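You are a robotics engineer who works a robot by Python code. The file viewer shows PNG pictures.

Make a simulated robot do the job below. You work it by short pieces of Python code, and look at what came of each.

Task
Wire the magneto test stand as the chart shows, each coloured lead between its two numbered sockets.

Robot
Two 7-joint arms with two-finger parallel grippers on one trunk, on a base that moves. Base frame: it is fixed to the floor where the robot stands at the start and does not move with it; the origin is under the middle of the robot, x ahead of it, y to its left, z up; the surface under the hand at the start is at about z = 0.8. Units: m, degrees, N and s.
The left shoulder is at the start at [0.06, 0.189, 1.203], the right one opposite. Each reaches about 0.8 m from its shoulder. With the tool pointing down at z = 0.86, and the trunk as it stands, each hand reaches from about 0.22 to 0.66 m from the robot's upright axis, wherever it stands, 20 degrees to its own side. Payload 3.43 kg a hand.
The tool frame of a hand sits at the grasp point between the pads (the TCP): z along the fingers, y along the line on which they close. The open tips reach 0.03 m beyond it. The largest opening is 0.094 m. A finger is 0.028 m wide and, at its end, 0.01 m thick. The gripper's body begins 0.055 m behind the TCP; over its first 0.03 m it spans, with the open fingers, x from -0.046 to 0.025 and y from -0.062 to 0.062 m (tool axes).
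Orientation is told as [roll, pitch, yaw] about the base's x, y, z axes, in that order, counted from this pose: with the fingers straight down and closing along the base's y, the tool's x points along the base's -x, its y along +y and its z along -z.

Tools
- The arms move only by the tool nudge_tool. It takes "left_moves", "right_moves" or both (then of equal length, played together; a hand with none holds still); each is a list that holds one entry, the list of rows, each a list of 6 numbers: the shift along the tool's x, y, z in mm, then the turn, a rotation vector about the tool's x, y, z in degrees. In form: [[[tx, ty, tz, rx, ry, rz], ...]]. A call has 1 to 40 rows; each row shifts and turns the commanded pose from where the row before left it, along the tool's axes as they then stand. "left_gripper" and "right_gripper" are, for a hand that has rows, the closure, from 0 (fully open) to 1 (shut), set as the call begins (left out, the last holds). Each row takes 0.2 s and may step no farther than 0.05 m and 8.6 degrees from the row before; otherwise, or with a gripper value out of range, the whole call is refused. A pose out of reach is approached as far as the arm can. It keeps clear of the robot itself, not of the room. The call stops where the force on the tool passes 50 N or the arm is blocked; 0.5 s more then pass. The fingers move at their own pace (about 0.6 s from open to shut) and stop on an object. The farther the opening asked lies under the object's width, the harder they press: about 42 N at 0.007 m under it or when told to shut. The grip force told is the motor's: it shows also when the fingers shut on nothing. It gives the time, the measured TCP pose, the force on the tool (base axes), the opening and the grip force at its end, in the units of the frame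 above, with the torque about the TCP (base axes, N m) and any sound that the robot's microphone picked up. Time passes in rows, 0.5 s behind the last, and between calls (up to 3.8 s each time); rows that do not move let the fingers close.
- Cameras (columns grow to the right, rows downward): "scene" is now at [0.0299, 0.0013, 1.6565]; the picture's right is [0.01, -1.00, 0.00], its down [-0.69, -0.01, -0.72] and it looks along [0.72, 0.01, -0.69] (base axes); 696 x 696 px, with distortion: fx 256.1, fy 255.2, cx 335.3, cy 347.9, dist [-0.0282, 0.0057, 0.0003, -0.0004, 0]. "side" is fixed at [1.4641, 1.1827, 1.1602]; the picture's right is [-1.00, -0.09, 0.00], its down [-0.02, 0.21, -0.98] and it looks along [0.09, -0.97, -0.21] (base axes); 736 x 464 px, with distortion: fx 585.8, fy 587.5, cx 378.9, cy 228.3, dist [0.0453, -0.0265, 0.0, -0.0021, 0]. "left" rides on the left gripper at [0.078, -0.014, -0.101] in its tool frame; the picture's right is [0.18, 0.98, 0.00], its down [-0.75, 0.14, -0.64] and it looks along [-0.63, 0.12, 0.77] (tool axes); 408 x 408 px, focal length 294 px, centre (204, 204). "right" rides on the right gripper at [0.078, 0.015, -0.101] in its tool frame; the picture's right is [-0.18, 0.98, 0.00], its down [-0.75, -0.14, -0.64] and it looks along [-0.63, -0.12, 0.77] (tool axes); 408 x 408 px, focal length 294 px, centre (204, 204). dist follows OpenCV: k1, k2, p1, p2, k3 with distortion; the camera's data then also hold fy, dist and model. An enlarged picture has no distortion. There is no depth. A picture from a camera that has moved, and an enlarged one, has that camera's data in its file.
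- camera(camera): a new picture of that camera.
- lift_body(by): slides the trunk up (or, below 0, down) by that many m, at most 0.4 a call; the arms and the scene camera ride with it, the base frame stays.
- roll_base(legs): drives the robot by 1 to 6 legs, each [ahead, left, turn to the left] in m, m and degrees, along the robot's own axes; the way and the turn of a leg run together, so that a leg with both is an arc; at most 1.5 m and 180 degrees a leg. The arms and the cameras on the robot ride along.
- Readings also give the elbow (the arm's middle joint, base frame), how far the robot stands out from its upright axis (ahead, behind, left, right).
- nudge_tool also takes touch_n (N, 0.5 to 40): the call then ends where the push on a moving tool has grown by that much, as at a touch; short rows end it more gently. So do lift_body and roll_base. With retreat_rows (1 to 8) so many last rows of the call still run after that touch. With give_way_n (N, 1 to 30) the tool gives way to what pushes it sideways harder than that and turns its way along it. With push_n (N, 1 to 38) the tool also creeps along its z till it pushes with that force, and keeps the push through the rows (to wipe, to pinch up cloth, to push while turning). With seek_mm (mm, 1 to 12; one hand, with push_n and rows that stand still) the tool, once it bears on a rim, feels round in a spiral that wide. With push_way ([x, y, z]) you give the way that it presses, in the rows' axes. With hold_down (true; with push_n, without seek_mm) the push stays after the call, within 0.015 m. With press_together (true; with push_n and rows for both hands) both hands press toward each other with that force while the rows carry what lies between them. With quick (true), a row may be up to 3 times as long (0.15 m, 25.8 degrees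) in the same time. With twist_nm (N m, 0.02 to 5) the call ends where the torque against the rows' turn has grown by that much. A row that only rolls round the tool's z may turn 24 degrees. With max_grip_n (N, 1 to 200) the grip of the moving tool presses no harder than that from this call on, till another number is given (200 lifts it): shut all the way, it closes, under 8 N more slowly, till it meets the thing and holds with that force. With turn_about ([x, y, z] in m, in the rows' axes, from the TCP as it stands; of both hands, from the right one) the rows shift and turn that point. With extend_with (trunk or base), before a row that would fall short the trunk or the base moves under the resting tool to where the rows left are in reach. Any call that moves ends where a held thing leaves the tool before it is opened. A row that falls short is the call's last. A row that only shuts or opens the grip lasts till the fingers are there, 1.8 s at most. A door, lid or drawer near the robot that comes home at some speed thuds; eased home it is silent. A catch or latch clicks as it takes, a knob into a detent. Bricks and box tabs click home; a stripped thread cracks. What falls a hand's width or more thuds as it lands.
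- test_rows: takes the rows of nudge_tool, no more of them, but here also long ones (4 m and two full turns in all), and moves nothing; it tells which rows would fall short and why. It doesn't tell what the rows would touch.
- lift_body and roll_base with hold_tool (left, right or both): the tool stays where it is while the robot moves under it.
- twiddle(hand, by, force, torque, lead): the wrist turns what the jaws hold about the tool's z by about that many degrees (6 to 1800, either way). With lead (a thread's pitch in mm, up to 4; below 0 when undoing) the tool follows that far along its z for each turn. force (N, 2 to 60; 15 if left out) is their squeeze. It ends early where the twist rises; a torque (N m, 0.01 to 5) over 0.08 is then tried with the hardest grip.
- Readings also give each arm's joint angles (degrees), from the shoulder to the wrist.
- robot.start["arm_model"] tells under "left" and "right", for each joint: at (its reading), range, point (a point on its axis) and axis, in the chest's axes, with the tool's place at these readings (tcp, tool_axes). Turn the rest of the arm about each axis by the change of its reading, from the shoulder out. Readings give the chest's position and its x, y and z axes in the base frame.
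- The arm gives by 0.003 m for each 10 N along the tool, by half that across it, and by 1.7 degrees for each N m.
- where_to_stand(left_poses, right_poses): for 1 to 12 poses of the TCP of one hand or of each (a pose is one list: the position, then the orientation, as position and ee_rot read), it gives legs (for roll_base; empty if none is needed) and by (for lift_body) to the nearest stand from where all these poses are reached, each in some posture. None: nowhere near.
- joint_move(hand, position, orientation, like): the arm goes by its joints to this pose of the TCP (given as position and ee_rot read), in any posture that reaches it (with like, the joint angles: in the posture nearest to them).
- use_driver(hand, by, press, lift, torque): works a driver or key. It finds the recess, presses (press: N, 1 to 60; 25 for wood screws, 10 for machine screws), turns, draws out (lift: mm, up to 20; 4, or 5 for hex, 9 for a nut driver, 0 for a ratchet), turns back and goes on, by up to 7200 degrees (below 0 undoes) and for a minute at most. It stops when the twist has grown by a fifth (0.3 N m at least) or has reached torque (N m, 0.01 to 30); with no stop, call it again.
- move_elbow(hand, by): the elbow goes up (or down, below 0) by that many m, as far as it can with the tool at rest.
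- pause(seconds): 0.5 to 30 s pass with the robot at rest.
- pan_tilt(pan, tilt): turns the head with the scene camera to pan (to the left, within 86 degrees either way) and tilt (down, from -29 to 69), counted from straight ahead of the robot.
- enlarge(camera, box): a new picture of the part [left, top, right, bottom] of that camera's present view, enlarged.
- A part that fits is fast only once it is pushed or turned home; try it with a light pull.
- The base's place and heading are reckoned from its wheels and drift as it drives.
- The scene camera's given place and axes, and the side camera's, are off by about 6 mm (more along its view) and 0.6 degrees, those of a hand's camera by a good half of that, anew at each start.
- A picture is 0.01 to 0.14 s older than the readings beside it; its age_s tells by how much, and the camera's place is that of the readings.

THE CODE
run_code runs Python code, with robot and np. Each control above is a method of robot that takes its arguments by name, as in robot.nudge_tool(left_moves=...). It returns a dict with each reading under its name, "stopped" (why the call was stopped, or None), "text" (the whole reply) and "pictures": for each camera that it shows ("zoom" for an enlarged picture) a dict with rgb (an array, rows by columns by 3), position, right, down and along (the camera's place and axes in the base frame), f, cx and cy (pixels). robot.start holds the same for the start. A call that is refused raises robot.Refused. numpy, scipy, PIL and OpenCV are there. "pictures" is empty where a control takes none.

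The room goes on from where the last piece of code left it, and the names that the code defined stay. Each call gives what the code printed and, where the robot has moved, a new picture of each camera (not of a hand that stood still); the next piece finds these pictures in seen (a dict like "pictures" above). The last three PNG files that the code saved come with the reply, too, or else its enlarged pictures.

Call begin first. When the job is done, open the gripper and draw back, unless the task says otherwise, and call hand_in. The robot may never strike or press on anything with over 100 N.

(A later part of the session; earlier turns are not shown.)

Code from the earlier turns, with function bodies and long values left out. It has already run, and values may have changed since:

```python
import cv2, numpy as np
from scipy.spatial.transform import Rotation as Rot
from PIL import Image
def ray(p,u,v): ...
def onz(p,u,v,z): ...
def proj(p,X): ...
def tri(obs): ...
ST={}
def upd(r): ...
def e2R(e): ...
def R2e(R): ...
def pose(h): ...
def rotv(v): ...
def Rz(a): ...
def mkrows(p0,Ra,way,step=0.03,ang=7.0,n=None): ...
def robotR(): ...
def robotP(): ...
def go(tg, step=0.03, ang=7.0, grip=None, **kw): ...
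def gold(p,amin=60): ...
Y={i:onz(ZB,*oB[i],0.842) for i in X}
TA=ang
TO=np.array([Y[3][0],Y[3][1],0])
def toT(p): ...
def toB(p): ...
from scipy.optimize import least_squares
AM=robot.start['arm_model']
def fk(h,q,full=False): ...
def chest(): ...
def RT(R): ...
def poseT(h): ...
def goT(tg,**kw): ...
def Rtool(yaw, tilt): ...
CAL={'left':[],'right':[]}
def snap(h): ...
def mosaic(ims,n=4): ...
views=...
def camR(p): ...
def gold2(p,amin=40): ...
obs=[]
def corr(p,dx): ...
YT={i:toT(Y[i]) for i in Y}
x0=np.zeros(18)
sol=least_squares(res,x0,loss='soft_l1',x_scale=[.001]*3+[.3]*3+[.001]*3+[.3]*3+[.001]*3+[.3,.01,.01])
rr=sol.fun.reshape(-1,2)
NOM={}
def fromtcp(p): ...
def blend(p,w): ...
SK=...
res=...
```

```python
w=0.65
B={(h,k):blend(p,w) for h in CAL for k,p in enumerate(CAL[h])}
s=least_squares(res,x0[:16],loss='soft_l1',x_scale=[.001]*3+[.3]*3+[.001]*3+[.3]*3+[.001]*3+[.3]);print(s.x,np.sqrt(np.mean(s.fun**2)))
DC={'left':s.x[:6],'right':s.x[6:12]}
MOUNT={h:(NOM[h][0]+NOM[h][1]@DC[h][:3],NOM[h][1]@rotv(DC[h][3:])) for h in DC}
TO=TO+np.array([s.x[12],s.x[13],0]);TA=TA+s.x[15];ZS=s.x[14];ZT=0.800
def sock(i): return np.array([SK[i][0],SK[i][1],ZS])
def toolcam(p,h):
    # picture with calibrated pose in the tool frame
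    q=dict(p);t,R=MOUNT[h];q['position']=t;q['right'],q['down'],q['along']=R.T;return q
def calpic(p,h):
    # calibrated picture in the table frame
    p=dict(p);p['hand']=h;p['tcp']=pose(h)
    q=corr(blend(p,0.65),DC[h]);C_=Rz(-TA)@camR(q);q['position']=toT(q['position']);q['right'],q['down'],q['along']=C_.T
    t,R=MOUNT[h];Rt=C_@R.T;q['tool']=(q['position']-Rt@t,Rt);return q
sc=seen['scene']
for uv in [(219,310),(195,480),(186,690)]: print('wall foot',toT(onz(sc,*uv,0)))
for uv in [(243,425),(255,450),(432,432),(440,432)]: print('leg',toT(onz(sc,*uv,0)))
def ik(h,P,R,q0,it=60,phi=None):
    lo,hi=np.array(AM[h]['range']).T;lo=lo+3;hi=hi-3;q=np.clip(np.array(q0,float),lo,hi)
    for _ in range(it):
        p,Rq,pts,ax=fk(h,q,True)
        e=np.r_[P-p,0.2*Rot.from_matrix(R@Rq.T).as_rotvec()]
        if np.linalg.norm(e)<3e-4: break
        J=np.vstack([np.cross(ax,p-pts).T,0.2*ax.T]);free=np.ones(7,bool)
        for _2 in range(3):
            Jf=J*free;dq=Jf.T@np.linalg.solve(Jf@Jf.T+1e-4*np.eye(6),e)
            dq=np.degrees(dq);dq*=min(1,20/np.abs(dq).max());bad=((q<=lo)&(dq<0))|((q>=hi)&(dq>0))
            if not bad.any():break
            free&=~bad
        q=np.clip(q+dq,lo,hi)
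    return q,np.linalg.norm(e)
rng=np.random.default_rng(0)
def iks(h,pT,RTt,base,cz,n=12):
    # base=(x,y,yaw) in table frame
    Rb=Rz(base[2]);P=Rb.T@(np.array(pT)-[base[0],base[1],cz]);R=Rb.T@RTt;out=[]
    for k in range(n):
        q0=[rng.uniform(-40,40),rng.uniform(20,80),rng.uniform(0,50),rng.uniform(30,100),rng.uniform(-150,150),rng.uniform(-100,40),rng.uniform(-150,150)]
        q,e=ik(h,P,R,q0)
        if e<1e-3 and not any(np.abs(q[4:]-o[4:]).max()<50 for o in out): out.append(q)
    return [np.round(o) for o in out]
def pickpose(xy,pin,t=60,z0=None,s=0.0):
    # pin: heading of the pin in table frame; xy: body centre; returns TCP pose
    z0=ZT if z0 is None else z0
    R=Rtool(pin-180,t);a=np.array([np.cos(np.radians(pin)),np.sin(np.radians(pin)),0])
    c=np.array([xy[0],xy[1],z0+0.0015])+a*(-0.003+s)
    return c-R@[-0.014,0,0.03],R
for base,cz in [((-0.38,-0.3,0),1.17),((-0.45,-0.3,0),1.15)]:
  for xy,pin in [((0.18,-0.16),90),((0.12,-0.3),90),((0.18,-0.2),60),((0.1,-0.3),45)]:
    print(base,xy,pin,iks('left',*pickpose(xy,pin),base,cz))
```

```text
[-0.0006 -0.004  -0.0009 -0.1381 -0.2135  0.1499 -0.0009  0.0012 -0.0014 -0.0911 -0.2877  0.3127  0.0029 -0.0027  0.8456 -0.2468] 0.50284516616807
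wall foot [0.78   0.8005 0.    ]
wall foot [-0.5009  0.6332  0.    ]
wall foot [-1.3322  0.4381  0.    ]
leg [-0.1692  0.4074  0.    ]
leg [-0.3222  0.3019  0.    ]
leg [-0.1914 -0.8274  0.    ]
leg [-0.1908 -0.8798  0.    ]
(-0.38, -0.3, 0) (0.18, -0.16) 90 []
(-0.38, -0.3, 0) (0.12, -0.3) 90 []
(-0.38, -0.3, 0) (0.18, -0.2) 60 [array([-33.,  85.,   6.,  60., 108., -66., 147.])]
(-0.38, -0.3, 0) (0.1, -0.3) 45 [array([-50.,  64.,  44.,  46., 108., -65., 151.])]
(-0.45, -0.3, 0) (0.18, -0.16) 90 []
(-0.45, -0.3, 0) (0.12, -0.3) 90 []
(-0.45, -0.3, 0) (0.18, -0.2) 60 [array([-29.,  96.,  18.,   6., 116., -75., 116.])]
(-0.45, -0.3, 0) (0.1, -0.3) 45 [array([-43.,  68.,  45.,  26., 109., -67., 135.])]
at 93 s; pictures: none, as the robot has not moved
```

```python
for base,cz in [((-0.38,-0.2,0),1.15),((-0.42,-0.15,0),1.12)]:
  for xy,pin in [((0.176,-0.16),90),((0.12,-0.2),90),((0.18,-0.2),70),((0.21,0.19),90)]:
    print(base,xy,pin,'R',iks('right',*pickpose(xy,pin),base,cz),'L',iks('left',*pickpose(xy,pin),base,cz))
  for xy,pin in [((0.12,-0.45),-90),((0.15,-0.40),-65),((0.21,-0.25),-90),((0.21,-0.25),-50)]:
    print(base,xy,pin,'R',iks('right',*pickpose(xy,pin),base,cz),'L',iks('left',*pickpose(xy,pin),base,cz))
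def parkpose(h):
    sg=1 if h=='left' else -1
    c,C=chest();Rr=robotR()
    return c+Rr@[0.13,sg*0.43,-0.10],Rr@Rtool(sg*60,0)
r=go({'left':[parkpose('left')]})
r=goT({'right':[([-0.02,-0.30,1.12],Rtool(60,-15))]})
print(poseT('right')[0],ST['right_joint angles'],poseT('left')[0],ST['left_joint angles'])
```

```text
(-0.38, -0.2, 0) (0.176, -0.16) 90 R [array([  -3.,   76.,   48.,    5., -112.,  -69., -124.])] L []
(-0.38, -0.2, 0) (0.12, -0.2) 90 R [array([   1.,   58.,   73.,    5., -113.,  -70., -133.])] L []
(-0.38, -0.2, 0) (0.18, -0.2) 70 R [array([  -0.,   59.,   48.,   45.,  -88.,  -54., -147.])] L []
(-0.38, -0.2, 0) (0.21, 0.19) 90 R [] L [array([  0.,  91.,  26.,   5., 116., -74., 118.])]
(-0.38, -0.2, 0) (0.12, -0.45) -90 R [array([-17.,  64.,  65.,   5., 123., -81., 136.])] L [array([-28.,  95., -16.,  67.,  94.,  50.,  41.]), array([ -28.,   78.,   24.,   38.,  -90.,  -50., -132.])]
(-0.38, -0.2, 0) (0.15, -0.4) -65 R [array([-24.,  58.,  47.,  50., 102., -62., 152.])] L [array([-28.,  59.,  49.,  42., 124.,  39.,  28.]), array([ -28.,   60.,   45.,   46.,  -54.,  -40., -154.])]
(-0.38, -0.2, 0) (0.21, -0.25) -90 R [] L [array([  -4.,   92.,   25.,    5., -114.,  -71., -117.])]
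(-0.38, -0.2, 0) (0.21, -0.25) -50 R [array([-36.,  75.,  49.,   5., 112., -69., 124.])] L [array([-12.,  51.,  65.,  35., 124.,  40.,  28.]), array([ -12.,   68.,   19.,   77.,  -45.,  -48., -167.])]
(-0.42, -0.15, 0) (0.176, -0.16) 90 R [array([   2.,  101.,  -23.,   56., -114.,  -71., -130.])] L []
(-0.42, -0.15, 0) (0.12, -0.2) 90 R [array([   7.,   67.,   31.,   47., -114.,  -70., -142.])] L []
(-0.42, -0.15, 0) (0.18, -0.2) 70 R [array([   6.,   59.,   57.,   20., -103.,  -59., -129.])] L []
(-0.42, -0.15, 0) (0.21, 0.19) 90 R [] L []
(-0.42, -0.15, 0) (0.12, -0.45) -90 R [array([-10.,  66.,  36.,  39., 117., -73., 140.])] L [array([-31., 108., -16.,  27.,  73.,  51.,  76.]), array([ -31.,  105.,   -4.,   15., -109.,  -52., -100.])]
(-0.42, -0.15, 0) (0.15, -0.4) -65 R [array([-16.,  50.,  74.,  12., 106., -63., 130.])] L [array([-31.,  87., -12.,  71., 124.,  36.,  32.]), array([ -31.,   75.,   14.,   55.,  -59.,  -34., -144.])]
(-0.42, -0.15, 0) (0.21, -0.25) -90 R [] L []
(-0.42, -0.15, 0) (0.21, -0.25) -50 R [array([-29.,  77.,  13.,  53., 101., -60., 136.])] L [array([ -17.,   60.,   39.,   48.,  -54.,  -36., -150.]), array([-17.,  68.,  19.,  65., 131.,  39.,  24.])]
[-0.0201 -0.2989  1.1175] [-4.7, 44.4, -4.3, 95.4, 20.2, 37.6, -69.5] [-0.1948  0.1895  1.109 ] [34.3, 34.8, -13.9, 133.4, -164.2, -14.0, 150.9]
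at 97 s; pictures: scene, right, left, side
```

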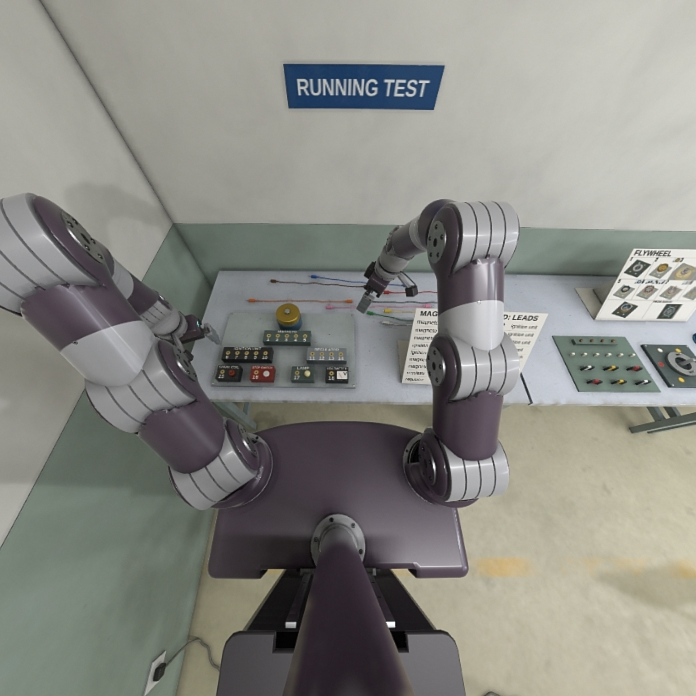

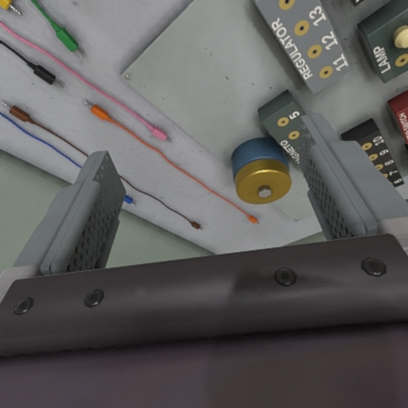

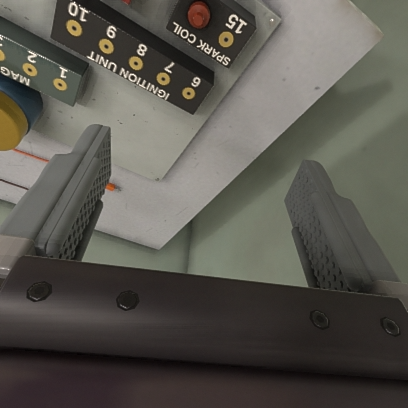

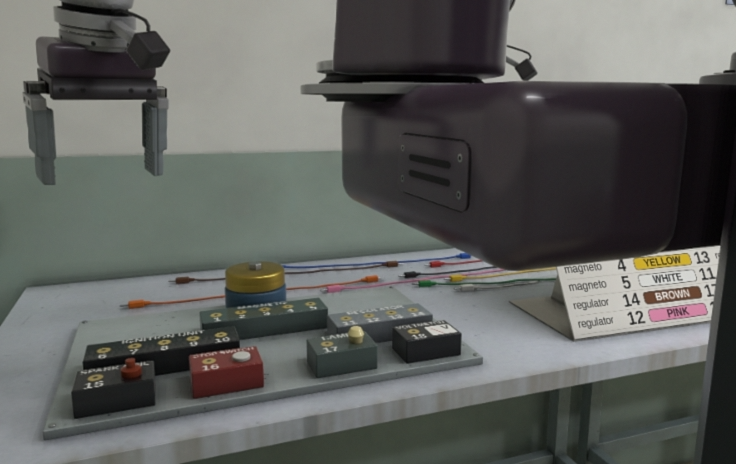

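```python
def baseT():
    p=toT(robotP());return np.array([p[0],p[1],ST['robot x, y, heading'][2]-TA])
def jmove(h,pT,RTt,like=None):
    a=dict(hand=h,position=[float(v) for v in toB(pT)],orientation=[float(v) for v in R2e(RT(RTt))])
    if like is not None: a['like']=[float(v) for v in like]
    r=upd(robot.joint_move(**a))
    if r['stopped']: print('STOPPED',r['stopped'])
    return r
def fkT(h,q):
    c,C=chest();P,R,pts,ax=fk(h,q,True)
    return toT(c+C@P),Rz(-TA)@C@R,np.array([toT(c+C@p) for p in pts])
def ikT(h,pT,RTt,q0=None):
    c,C=chest();return ik(h,C.T@(toB(pT)-c),C.T@RT(RTt),ST[h+'_joint angles'] if q0 is None else q0)
def seg(p,a,b):
    t=np.clip((p-a)@(b-a)/((b-a)@(b-a)),0,1);return np.linalg.norm(p-a-t*(b-a))
TRI=[np.array(v) for v in [(-0.18,.8),(-0.022,1.065),(0.015,.8)]]
def dchart(p):
    q=np.array([p[0],p[2]]);ins=all((TRI[(i+1)%3]-TRI[i])[0]*(q-TRI[i])[1]-(TRI[(i+1)%3]-TRI[i])[1]*(q-TRI[i])[0]<=0 for i in range(3))
    d=0 if ins else min(seg(q,TRI[i],TRI[(i+1)%3]) for i in range(3))
    return np.hypot(d,max(0,p[1]+0.443,-0.92-p[1]))
def body(h,q):
    P,R,pts=fkT(h,q);w=pts[5];e=pts[3];out=[]
    for s in np.linspace(0,1,4): out.append((pts[2]*(1-s)+e*s,0.065))
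    for s in np.linspace(0,1,6): out.append((pts[4]*(1-s)+w*s,0.048))
    for l,rad in [((0,0,-.16),.04),((0,0,-.12),.04),((.096,0,-.12),.025),((0,.045,-.08),.035),((0,-.045,-.08),.035),((-.03,0,-.085),.025)]: out.append((P+R@l,rad))
    return out
def clear(h,q=None):
    b=body(h,ST[h+'_joint angles'] if q is None else q)
    return dict(chart=round(min(dchart(p)-r_ for p,r_ in b),3),armlow=round(min(p[2]-r_ for p,r_ in b[:10]),3))
def baseto(x,y,yaw=0,**kw):
    b=baseT();d=Rz(-b[2])@np.array([x-b[0],y-b[1],0])
    r=upd(robot.roll_base(legs=[[float(d[0]),float(d[1]),float(yaw-b[2]) if abs(yaw-b[2])>1.5 else 0.]],**kw))
    if r['stopped']: print('STOPPED',r['stopped'])
    return r
def chestto(z,**kw):
    r=upd(robot.lift_body(by=float(z-ST['chest position'][2]),**kw))
    if r['stopped']: print('STOPPED',r['stopped'])
    return r
QPARK={'left':[25,10,20,115,0,35,0],'right':[10,10,20,115,0,35,0]}
P,R,_=fkT('left',QPARK['left']);print(P,P[2]-ST['chest position'][2])
jmove('left',P,R,QPARK['left'])
goT({'right':[([-0.08,-0.36,1.14],Rtool(-30,0))]})
baseto(-0.47,-0.10)
chestto(1.17)
print(baseT(),poseT('left')[0],poseT('right')[0],ST['left_joint angles'],ST['right_joint angles'],clear('right'))
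```

```text
[-0.2189  0.125   1.1432] -0.12990206943570426
[-0.4706 -0.0987  1.145 ] [-0.1251  0.2308  1.0433] [ 0.0114 -0.2563  1.0369] [25.1, 33.4, -26.1, 139.8, 0.3, 32.9, -0.6] [-3.3, 35.9, -3.4, 104.2, 0.0, 43.2, 34.3] {'chart': np.float64(0.124), 'armlow': np.float64(1.195)}
at 107 s; pictures: scene, right, left, side
```

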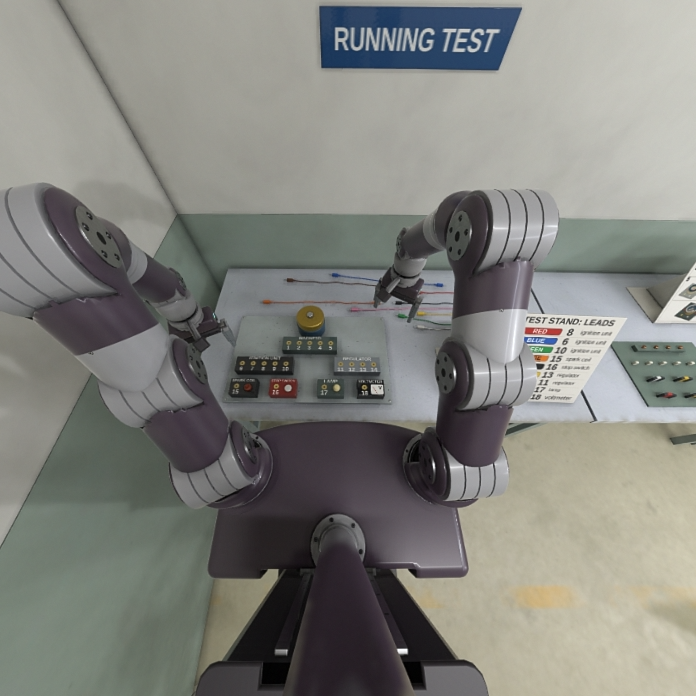

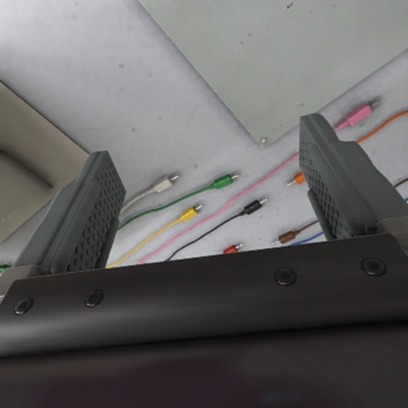

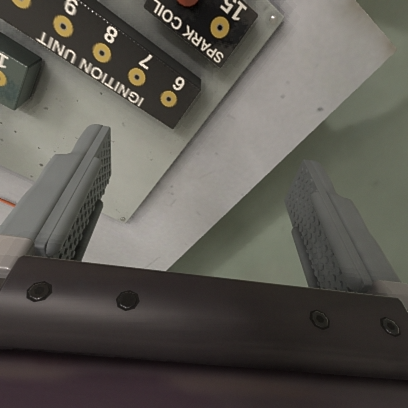

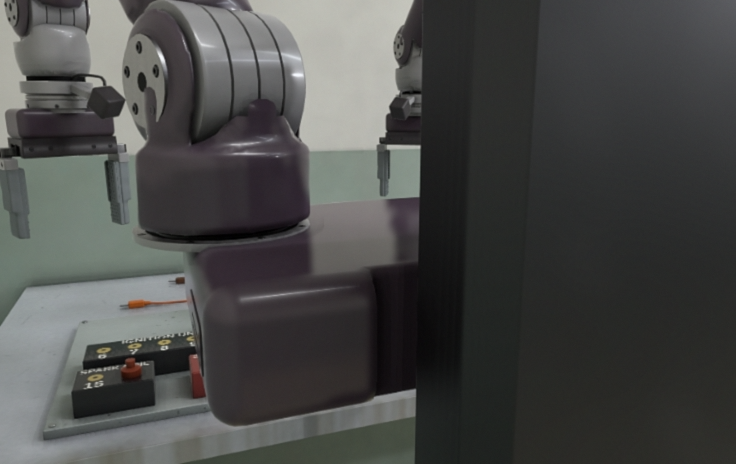

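```python
def W(w): return float(np.clip(1-w/0.094,0,1))
def look(h,X,size=0.09,box=None):
    # zoomed, calibrated picture around table point X
    upd(robot.pause(seconds=0.5))
    t,Rm=MOUNT[h];P,R=poseT(h)
    full=dict(position=P+R@t,f=294.3,cx=204,cy=204);full['right'],full['down'],full['along']=(R@Rm).T
    if box is None:
        u=proj(full,X);d=(np.array(X)-full['position'])@full['along'];hw=max(34,min(204,294.3*size/2/d))
        u=np.clip(u,hw,408-hw);box=[u[0]-hw,u[1]-hw,u[0]+hw,u[1]+hw]
    return calpic(robot.enlarge(camera=h,box=[int(round(b)) for b in box])['pictures']['zoom'],h)
for pT in ([0.10,-0.38,0.98],[0.10,-0.40,0.90]):
    q,e=ikT('right',pT,Rtool(-90,0));print(q,e,clear('right',q))
goT({'right':[([0.08,-0.33,1.0],Rtool(-90,0))]},grip={'right':W(0.06)})
pa=look('right',None,box=[60,0,348,288])
goT({'right':[([0.10,-0.40,0.90],Rtool(-90,0))]})
pb=look('right',[0.094,-0.41,0.807],0.08)
print(clear('right'),ST['right_joint angles'],pb['f'],pb['rgb'].shape)
Image.fromarray(cv2.resize(np.hstack([pa['rgb'],pb['rgb']]),None,fx=1.8,fy=1.8,interpolation=cv2.INTER_CUBIC)).save('a.png')
```

```text
[11.4551 58.945  -7.2231 76.577   0.003  51.7405 79.4652] 1.2955594059308787e-05 {'chart': np.float64(0.063), 'armlow': np.float64(1.137)}
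[13.6219 68.1992 -5.1702 72.1601  0.0015 44.8498 77.299 ] 1.7088896034539938e-05 {'chart': np.float64(0.042), 'armlow': np.float64(1.057)}
{'chart': np.float64(0.042), 'armlow': np.float64(1.058)} [13.5, 66.1, -2.6, 72.1, -0.2, 43.9, 77.6] 1053.3 (408, 408, 3)
at 113 s; pictures: scene, right, side, a.png
```

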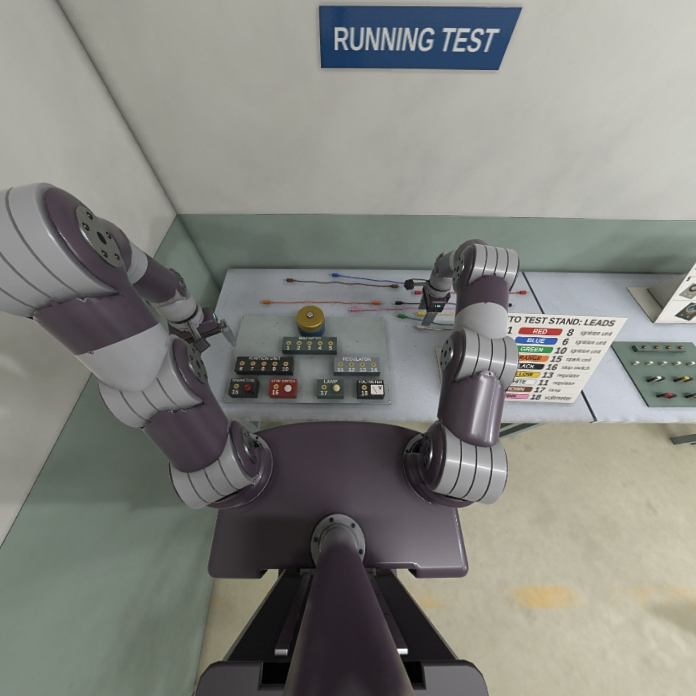

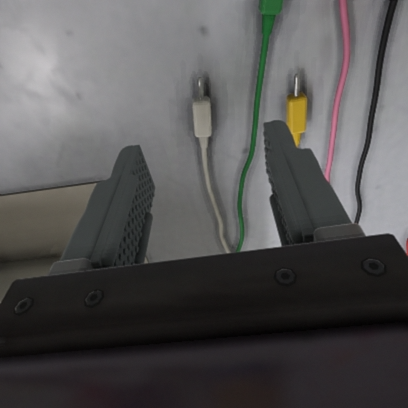

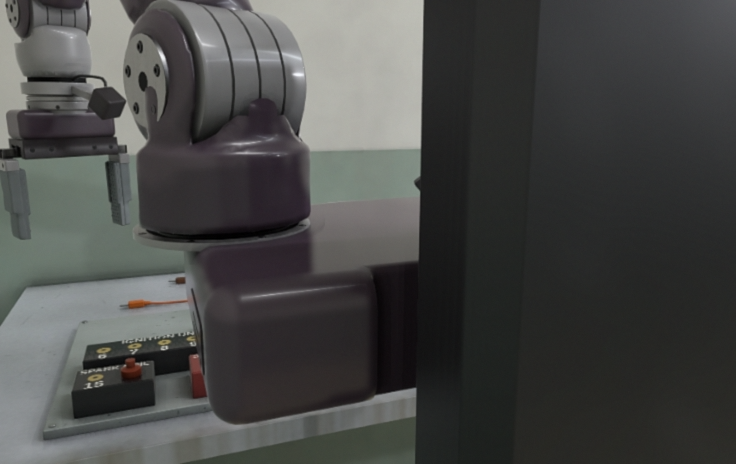

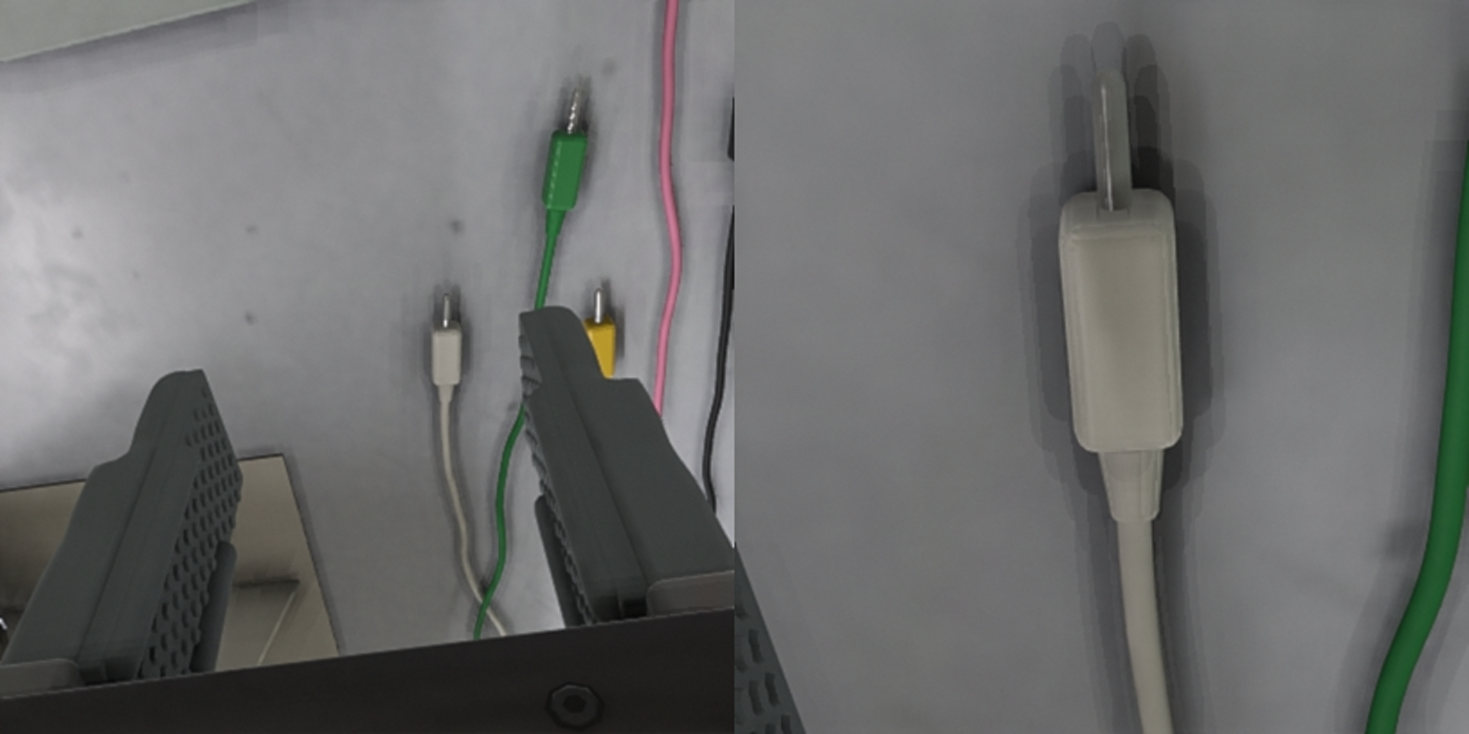

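```python
from scipy.optimize import minimize
from scipy.ndimage import map_coordinates
def cmask(rgb,col):
    b=cv2.GaussianBlur(rgb,(0,0),1.0)
    H,Sa,V=[c.astype(int) for c in cv2.split(cv2.cvtColor(b,cv2.COLOR_RGB2HSV))]
    lab=cv2.cvtColor(cv2.GaussianBlur(rgb,(0,0),1.5),cv2.COLOR_RGB2LAB).astype(int)
    m={'red':((H<7)|(H>173))&(Sa>110)&(V>35),'orange':(H>=7)&(H<19)&(Sa>130)&(V>50),'brown':(H>=3)&(H<18)&(Sa>70)&(V>20),
       'yellow':(H>=19)&(H<32)&(Sa>130)&(V>50),'green':(H>55)&(H<85)&(Sa>105)&(V>20),'blue':(H>100)&(H<122)&(Sa>110)&(V>30),
       'pink':(H>150)&(H<178)&(Sa>55)&(V>50),'black':(V<45),'white':(lab[...,2]>=130)&(lab[...,1]>=126)&(V>75)&(Sa<50)}[col]
    return m.astype(np.float32)
PL=dict(L=0.030,W=0.0125,r=0.002,pin=0.016)
_d=[np.array([a,b,c],float) for a in(0,.5,1) for b in(0,.5,1) for c in(0,.5,1) if max(a,b,c)==1]
_d=np.array([d/np.linalg.norm(d) for d in _d]);_sg=np.array([[a,b,c] for a in(-1,1) for b in(-1,1) for c in(-1,1)])
def boxpts(L,Wd,r=0.002):
    hs=np.array([L/2-r,Wd/2-r,Wd/2-r]);return (_sg[:,None,:]*(hs+r*_d)[None]).reshape(-1,3)
def projn(p,X):
    X=np.asarray(X,float)-p['position'];c=X@camR(p);return np.stack([p['cx']+p['f']*c[...,0]/c[...,2],p['cy']+p['f']*c[...,1]/c[...,2]],-1)
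def hull(p,c,Rp,L=None,Wd=None):
    u=projn(p,c+boxpts(L or PL['L'],Wd or PL['W'])@Rp.T);return u[cv2.convexHull(u.astype(np.float32),returnPoints=False)[:,0]]
def polyscore(I,poly):
    # integral of the score image inside a polygon (Green's theorem); I = row-wise cumulative sum
    a=poly;b=np.roll(poly,-1,0);t=(np.arange(10)+.5)/10
    m=a[:,None]+(b-a)[:,None]*t[None,:,None]
    v=map_coordinates(I,[m[...,1].ravel()-.5,m[...,0].ravel()],order=1,mode='nearest').reshape(len(a),-1).mean(1)
    ar=np.sum(a[:,0]*b[:,1]-b[:,0]*a[:,1])/2
    return np.sign(ar)*np.sum(v*(b-a)[:,1]),abs(ar)
def cum(m): 
    s=cv2.GaussianBlur(m,(0,0),1.0)*2-1;return np.hstack([np.zeros((len(s),1)),np.cumsum(s,1)])
def drawplug(p,c,Rp,im=None,s=1.5):
    im=cv2.resize(p['rgb'],None,fx=s,fy=s,interpolation=cv2.INTER_CUBIC) if im is None else im
    cv2.polylines(im,[np.round(hull(p,c,Rp)*s).astype(np.int32)],True,(0,255,255),1)
    for l in (PL['L']/2+PL['pin'],):
        u=projn(p,c+Rp[:,0]*l)*s;cv2.drawMarker(im,(int(u[0]),int(u[1])),(255,0,255),cv2.MARKER_CROSS,9,1)
    return im
GV=[]
for pT,y,t in [([0.147,-0.35,0.89],-90,0),([0.14,-0.30,0.87],-80,0),([0.11,-0.33,0.88],-20,-10),([0.147,-0.33,0.90],-100,12)]:
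    goT({'right':[(pT,Rtool(y,t))]},grip={'right':W(0.094)})
    GV.append(look('right',[0.147,-0.346,0.807],0.075));print(poseT('right')[0])
Is=[cum(cmask(p['rgb'],'green')) for p in GV]
def f(x):
    return -sum(polyscore(I,hull(p,np.array([x[0]+x[6+2*k],x[1]+x[7+2*k],x[2]])/1000,Rz(x[3]),x[4]/1000,x[5]/1000))[0] for k,(p,I) in enumerate(zip(GV,Is)))+300*np.sum(x[6:]**2)
s=minimize(f,np.r_[147,-346,807,85,30,12.5,np.zeros(8)],method='Powell');print(s.x)
x=s.x;PL['L']=x[4]/1000;PL['W']=x[5]/1000
Image.fromarray(mosaic([drawplug(p,np.array([x[0]+x[6+2*k],x[1]+x[7+2*k],x[2]])/1000,Rz(x[3]),s=1) for k,p in enumerate(GV)])).save('a.png')
```

```text
[ 0.1477 -0.3492  0.8894]
[ 0.1392 -0.3008  0.8706]
[ 0.1104 -0.3301  0.8791]
[ 0.148  -0.3311  0.9005]
[ 149.2383 -343.7644  805.4294   78.2498   29.4052   10.95      0.1113    0.1872    0.0796   -0.0958   -0.1802   -0.0329    0.1012   -0.2937]
at 122 s; pictures: scene, right, side, a.png
```

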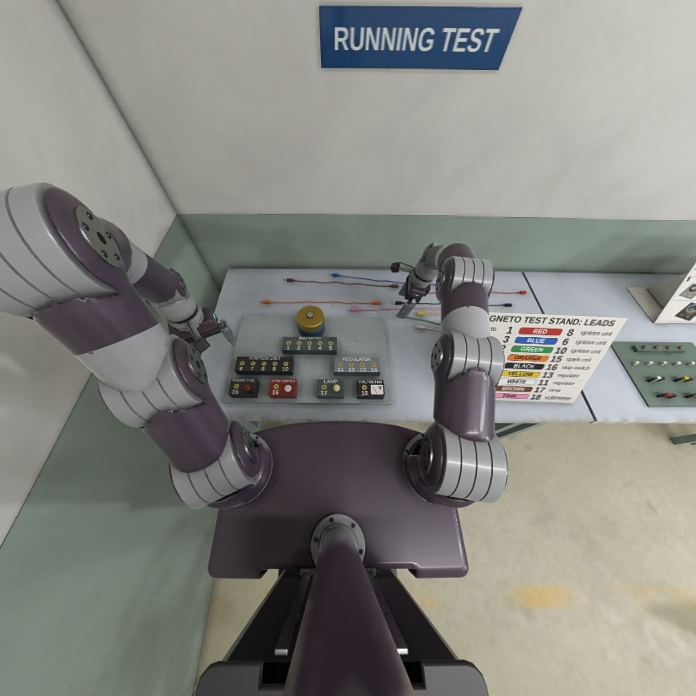

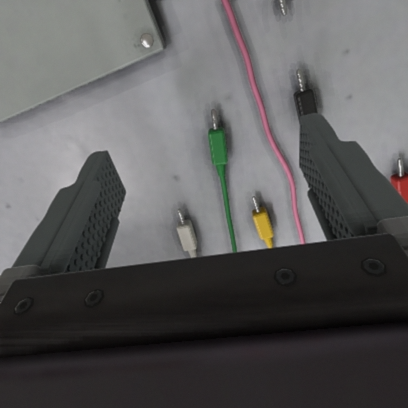

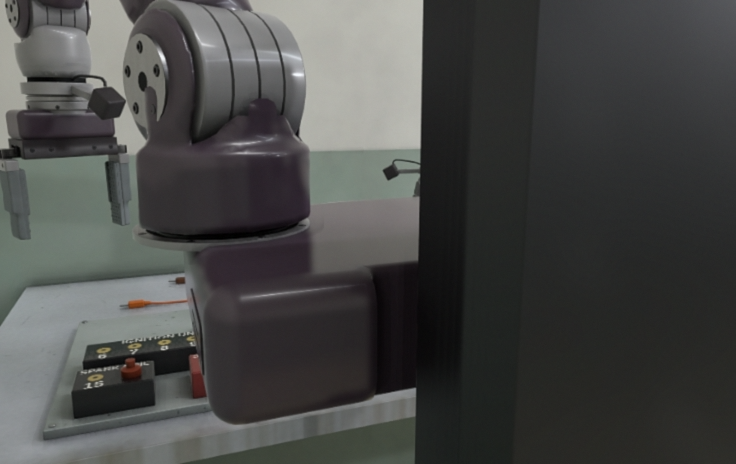

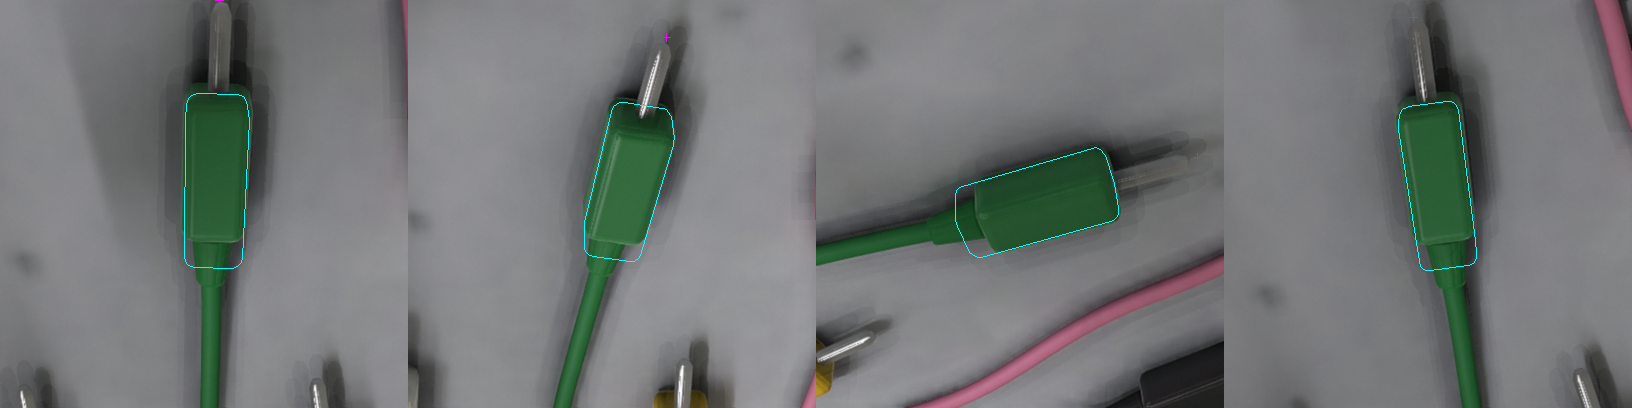

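```python
PL.update(L=0.026,W=0.012,pin=0.015,rel=0.010)
_th=np.linspace(0,2*np.pi,12,endpoint=False);_c=np.c_[np.zeros(12),np.cos(_th),np.sin(_th)]
def chull(p,X):
    u=projn(p,X);return u[cv2.convexHull(u.astype(np.float32),returnPoints=False)[:,0]]
def parts(p,c,Rp,L=None,Wd=None):
    L=L or PL['L'];Wd=Wd or PL['W']
    b=chull(p,c+boxpts(L,Wd)@Rp.T)
    rl=chull(p,c+np.vstack([_c*.0035+[-L/2,0,0],_c*.0025+[-L/2-PL['rel'],0,0]])@Rp.T)
    pn=chull(p,c+np.vstack([_c*.002+[L/2,0,0],_c*.002+[L/2+PL['pin']-.002,0,0],_c*.001+[L/2+PL['pin']-.0003,0,0]])@Rp.T)
    return b,rl,pn
def rmask(p,c,Rp,L=None,Wd=None):
    b,rl,pn=parts(p,c,Rp,L,Wd);m=np.zeros(p['rgb'].shape[:2],np.uint8)
    for poly,v in((b,255),(rl,255),(pn,0 if (p['position']-c)@Rp[:,0]>PL['L']/2 else None)):
        if v is None: continue
        ce=poly.mean(0);d=poly-ce;poly=ce+d*(1-0.6/np.maximum(2,np.linalg.norm(d,axis=1)))[:,None]
        cv2.fillConvexPoly(m,np.round((poly-.5)*16).astype(np.int32),v,cv2.LINE_AA,4)
    return m.astype(np.float32)/255
def simg(p,col,sg=1.5): return cv2.GaussianBlur(cmask(p['rgb'],col),(0,0),sg)*2-1
def drawplug(p,c,Rp,im=None,s=1):
    im=cv2.resize(p['rgb'],None,fx=s,fy=s,interpolation=cv2.INTER_CUBIC) if im is None else im
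    for poly in parts(p,c,Rp): cv2.polylines(im,[np.round((poly*s-.5)*16).astype(np.int32)],True,(0,255,255),1,cv2.LINE_AA,4)
    return im
Ss=[simg(p,'green') for p in GV]
def f(x): return -sum(float((S_*rmask(p,x[:3]/1000,Rz(x[3]),x[4]/1000,x[5]/1000)).sum()) for p,S_ in zip(GV,Ss))
x=np.r_[149.5,-341.5,806,79,26,12]
for _ in range(2): x=minimize(f,x,method='Nelder-Mead',options=dict(initial_simplex=x+np.vstack([np.zeros(6),np.eye(6)*1.0]),xatol=.02,fatol=1)).x
print(x);PL['L']=x[4]/1000;PL['W']=x[5]/1000
Image.fromarray(mosaic([drawplug(p,x[:3]/1000,Rz(x[3])) for k,p in enumerate(GV)])).save('a.png')
```

```text
[ 149.7474 -341.8754  804.9424   77.7528   25.7978   10.8928]
at 122 s; pictures: a.png
```

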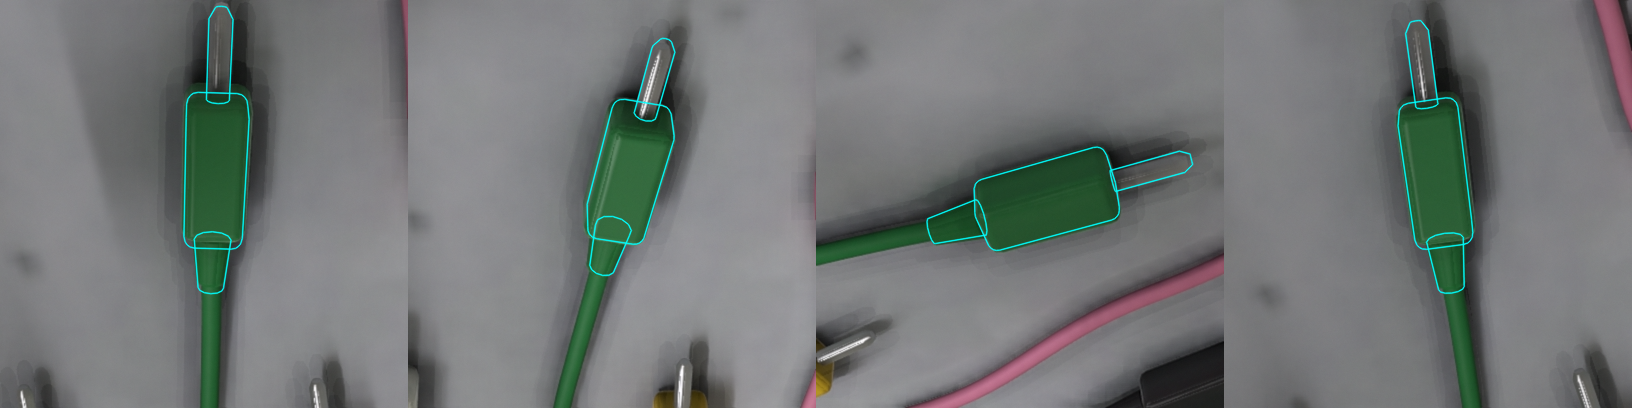

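```python
PL.update(L=0.026,W=0.012)
def cmask(rgb,col):
    b=cv2.GaussianBlur(rgb,(0,0),1.0)
    H,Sa,V=[c.astype(int) for c in cv2.split(cv2.cvtColor(b,cv2.COLOR_RGB2HSV))]
    lab=cv2.cvtColor(cv2.GaussianBlur(rgb,(0,0),1.5),cv2.COLOR_RGB2LAB).astype(int)
    m={'red':((H<7)|(H>170))&(Sa>95)&(V>30),'orange':(H>=6)&(H<19)&(Sa>110)&(V>40),'brown':(H>=3)&(H<18)&(Sa>60)&(V>15),
       'yellow':(H>=19)&(H<32)&(Sa>115)&(V>40),'green':(H>52)&(H<88)&(Sa>75)&(V>15),'blue':(H>100)&(H<122)&(Sa>100)&(V>25),
       'pink':(H>150)&(H<178)&(Sa>50)&(V>40),'black':(V<45),'white':(lab[...,2]>=130)&(lab[...,1]>=126)&(V>75)&(Sa<50)}[col]
    return m.astype(np.float32)
def nm(f,x,st,n=2):
    x=np.array(x,float)
    for _ in range(n): x=minimize(f,x,method='Nelder-Mead',options=dict(initial_simplex=x+np.vstack([np.zeros(len(x)),np.diag(st)]),xatol=.03,fatol=1)).x
    return x
def fitflat(p,col,xy,pin,z0,rad=0.03,dyaw=40):
    S_=simg(p,col);zc=z0+0.006
    pxmm=p['f']/((np.r_[xy,zc]-p['position'])@p['along'])/1000
    k=int(8*pxmm)|1;m=cv2.morphologyEx((S_>0).astype(np.uint8),cv2.MORPH_OPEN,cv2.getStructuringElement(cv2.MORPH_ELLIPSE,(k,k)))
    n,lb,stt,ce=cv2.connectedComponentsWithStats(m)
    cands=[onz(p,*ce[i],zc)[:2] for i in range(1,n)];cands=[c for c in cands if np.linalg.norm(c-xy)<rad]+[np.array(xy,float)]
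    f=lambda x:-float((S_*rmask(p,np.r_[x[:2]/1000,zc],Rz(x[2]))).sum())
    x=min([np.r_[c*1000,pin+d] for c in cands for d in np.arange(-dyaw,dyaw+1,10)],key=f)
    x=nm(f,x,[1.5,1.5,4]);c=np.r_[x[:2]/1000,zc]
    return c,x[2],-f(x)/rmask(p,c,Rz(x[2])).sum()
DBG=[]
def find(h,col,xy,pin,z0=ZT,size=0.08,**kw):
    p=look(h,np.r_[xy,z0+.006],size);c,a,q=fitflat(p,col,np.array(xy[:2]),pin,z0,**kw)
    # express relative to the TCP reading, so that a move from the reading lands right
    DBG.append(drawplug(p,c,Rz(a)));print('find',col,c,round(a,1),'q',round(q,2));return c,a,q
def show(n=4):
    global DBG
    if DBG: Image.fromarray(mosaic([cv2.resize(d,(408,408)) if d.shape[:2]!=(408,408) else d for d in DBG],min(n,len(DBG)))).save('a.png')
    DBG=[]
def rel(h,dT,step=0.03,n=None,extra=0,grip=None,**kw):
    # shift by dT (table axes) from the commanded pose
    P,R=poseT(h);d=R.T@np.array(dT,float)*1000;k=n or max(1,int(np.ceil(np.linalg.norm(d)/1000/step)))
    a={h+'_moves':[[[float(v) for v in d/k]+[0.,0.,0.]]*k+[[0.]*6]*extra]}
    if grip is not None: a[h+'_gripper']=grip
    return upd(robot.nudge_tool(**a,**kw))
def grip(h,w,**kw): return upd(robot.nudge_tool(**{h+'_moves':[[[0.]*6]*3],h+'_gripper':1.0 if w is None else W(w)},**kw))
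def FT(h): return Rz(-TA)@np.array(ST[h+'_ft_force'])
h='right'
goT({h:[([0.1497,-0.342,0.87],Rtool(78-180,0))]},grip={h:W(0.032)})
c,a,q=find(h,'green',[0.1497,-0.342],78)
goT({h:[([c[0],c[1],0.842],Rtool(a-180,0))]})
r=rel(h,[0,0,-0.018],step=0.003,touch_n=3);print(r['stopped'],poseT(h)[0],FT(h))
r=rel(h,[0,0,0.002]);r=grip(h,None);print(poseT(h)[0],r['right_width'],r['right_gripper_force'],FT(h),clear(h))
DBG.append(robot.camera(camera=h)['pictures'][h]['rgb'])
r=rel(h,[0,0.01,0.04],step=0.015)
show()
```

```text
find green [ 0.1498 -0.3409  0.806 ] 77.5 q 0.83
stopped in row 6 (right hand): the force on the tool changed by as much as was asked; the commanded pose now lies on the row's line, as far along as the tool got [ 0.1514 -0.3398  0.8292] [ 0.2855 -0.3442  1.5   ]
[ 0.1495 -0.3402  0.832 ] 0.0108 41.9 [ 0.4576 -0.2014  0.1   ] {'chart': np.float64(0.092), 'armlow': np.float64(0.99)}
at 129 s; pictures: scene, right, side, a.png
```

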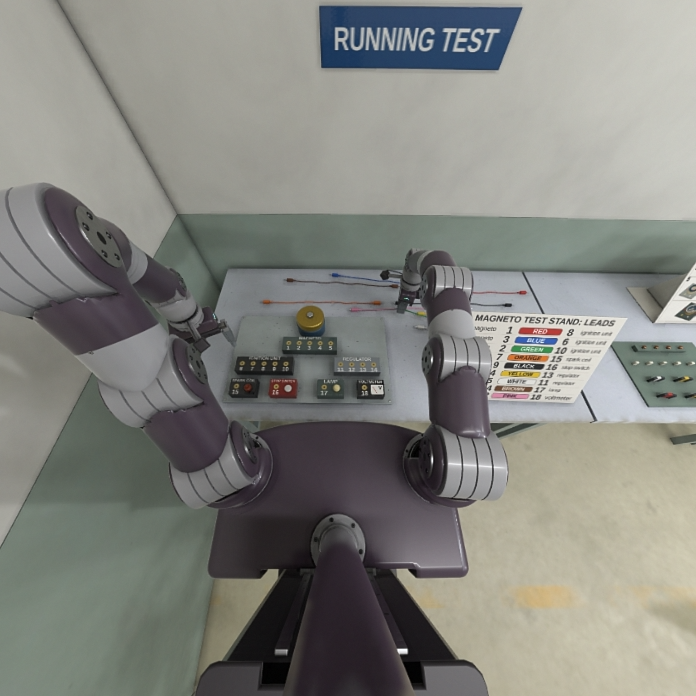

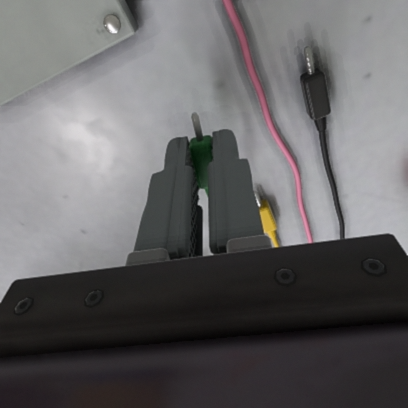

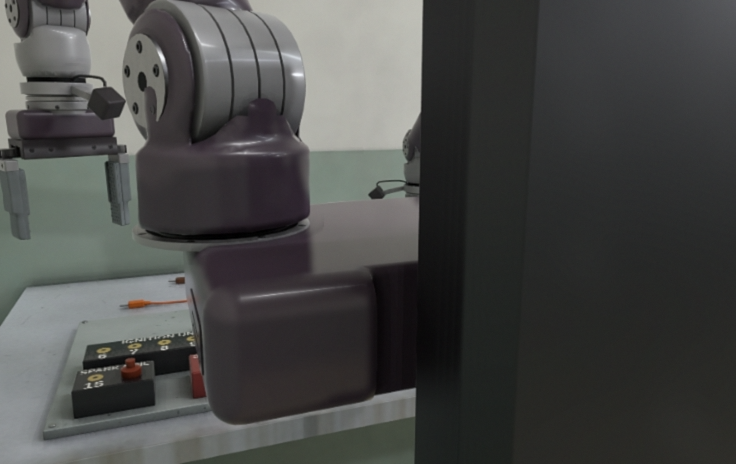

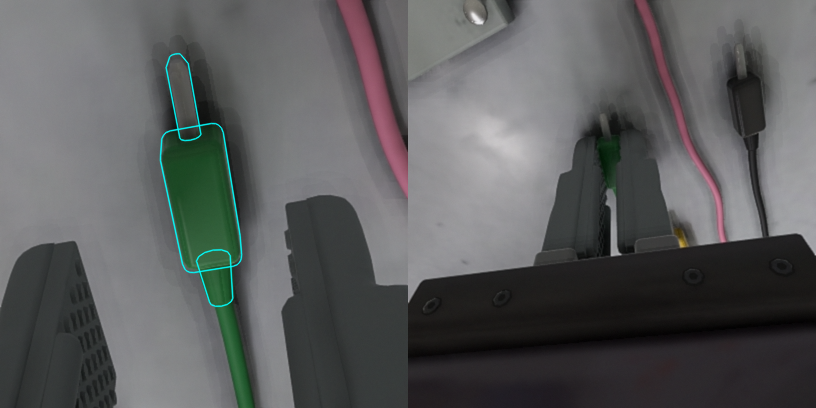

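```python
goT({h:[([0.13,-0.22,0.875],Rtool(-100,0)),([0.085,-0.165,0.865],Rtool(-85,0)),([0.085,-0.165,0.848],Rtool(-90,0))]},step=0.015,ang=4)
r=rel(h,[0,0,-0.018],step=0.003,touch_n=2.5);print(r['stopped'] is not None,poseT(h)[0],FT(h))
r=rel(h,[0,0,0.0005]);grip(h,0.032)
r=rel(h,[0,0,0.035])
c,a,q=find(h,'green',[0.085,-0.165],90,z0=0.808)
show()
Z=robot.enlarge(camera='scene',box=[290,250,560,420])['pictures']['zoom'];Image.fromarray(Z['rgb']).save('b.png')
```

```text
True [ 0.0845 -0.1644  0.8443] [ 0.3368 -0.476  -0.6   ]
find green [ 0.0833 -0.1687  0.814 ] 91.9 q 0.89
at 137 s; pictures: scene, right, side, a.png, b.png
```

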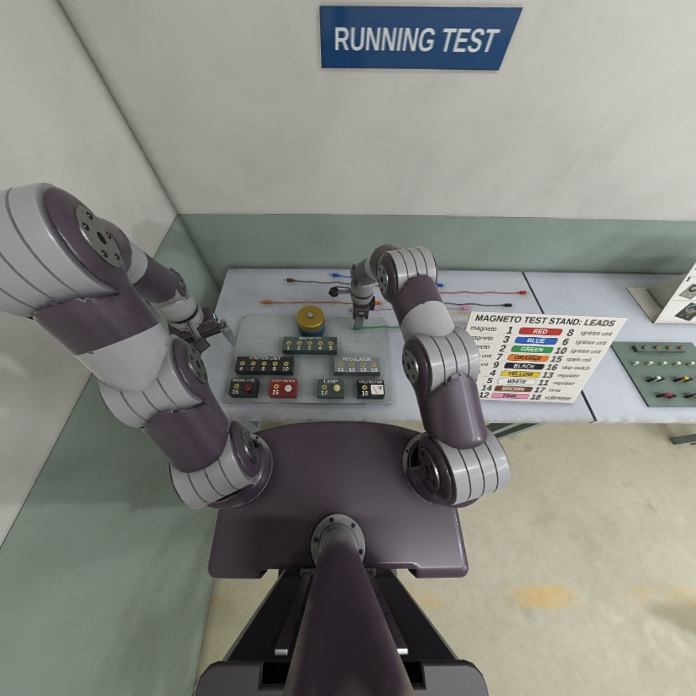

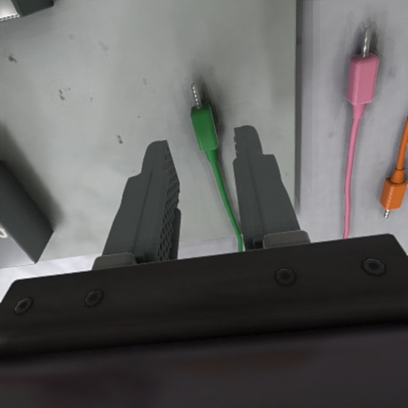

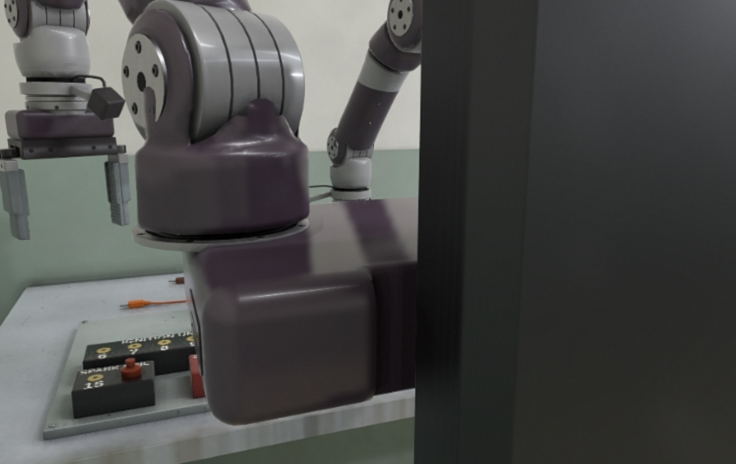

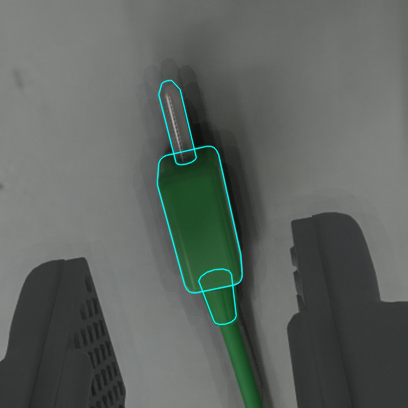

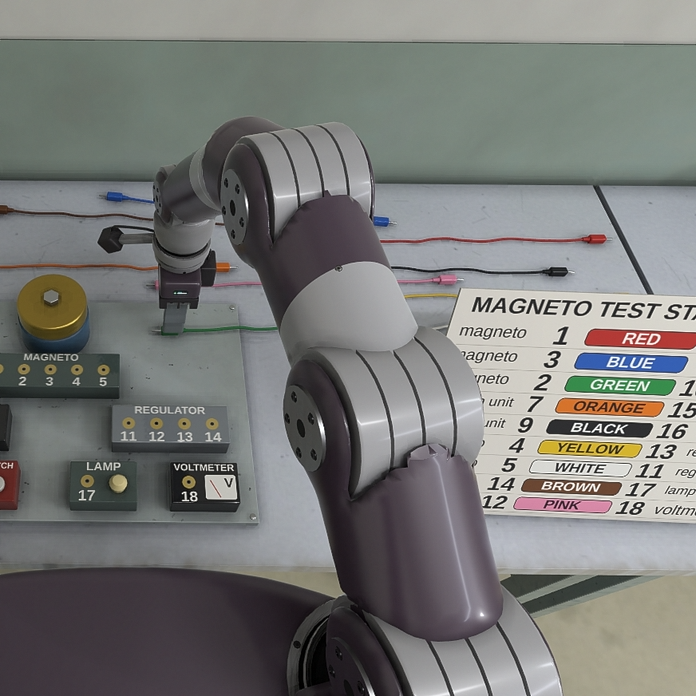

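```python
ZP=0.812
def sols(h,pT,RTt,n=16):
    b=baseT();c,C=chest();ct=toT(c);return iks(h,pT,RTt,(ct[0],ct[1],b[2]),c[2],n)
def jpath(h,q0,q1):
    out=[];lo=9
    for s in np.linspace(0,1,15):
        q=np.array(q0)*(1-s)+np.array(q1)*s;P,R,_=fkT(h,q);out.append(clear(h,q)['chart'])
        lo=min(lo,(P+R@[0,0,.03])[2],min(p[2]-r_ for p,r_ in body(h,q)))
    return round(min(out),3),round(lo,3)
def trows(h,way,step=0.03,ang=7):
    rows=mkrows(*pose(h),[(toB(p),RT(R)) for p,R in way],step,ang)
    return robot.test_rows(**{h+'_moves':[rows[:40]]})['text']
for pin in (92,75,60):
    P,R=pickpose([0.084,-0.167],pin,z0=ZP)
    for q in sols(h,P,R): print(pin,q,clear(h,q))
P,R=pickpose([0.084,-0.167],92,z0=ZP)
goT({h:[([0.06,-0.17,1.0],Rtool(-60,0))]})
print(ST['right_joint angles'])
for q in sols(h,P+[0,0.03,0.17],R): print(q,clear(h,q),jpath(h,ST['right_joint angles'],q))
print(trows(h,[(P+[0,0.03,0.17],R)]))
```

```text
92 [  10.   78.   37.   18. -119.  -77. -133.] {'chart': np.float64(0.046), 'armlow': np.float64(0.899)}
75 [  11.   65.   40.   48. -100.  -61. -148.] {'chart': np.float64(0.036), 'armlow': np.float64(0.891)}
60 [   9.   54.   52.   54.  -80.  -54. -158.] {'chart': np.float64(0.053), 'armlow': np.float64(0.897)}
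[-13.2, 44.9, 4.6, 82.5, 0.3, 48.0, 73.8]
[   7.   53.   20.   64. -117.  -74. -134.] {'chart': np.float64(0.104), 'armlow': np.float64(1.058)} (np.float64(0.104), np.float64(0.967))
right hand would fall short: row 5, 6, 7, 8, 9, 10 (row 5: joint 6 at its end (1 is at the shoulder); short by 0.003 m and 5.0 degrees; another posture of the arm reaches the last pose; with extend_with the robot looks for a place from which the rows are in reach)
at 138 s; pictures: scene, right, side
```

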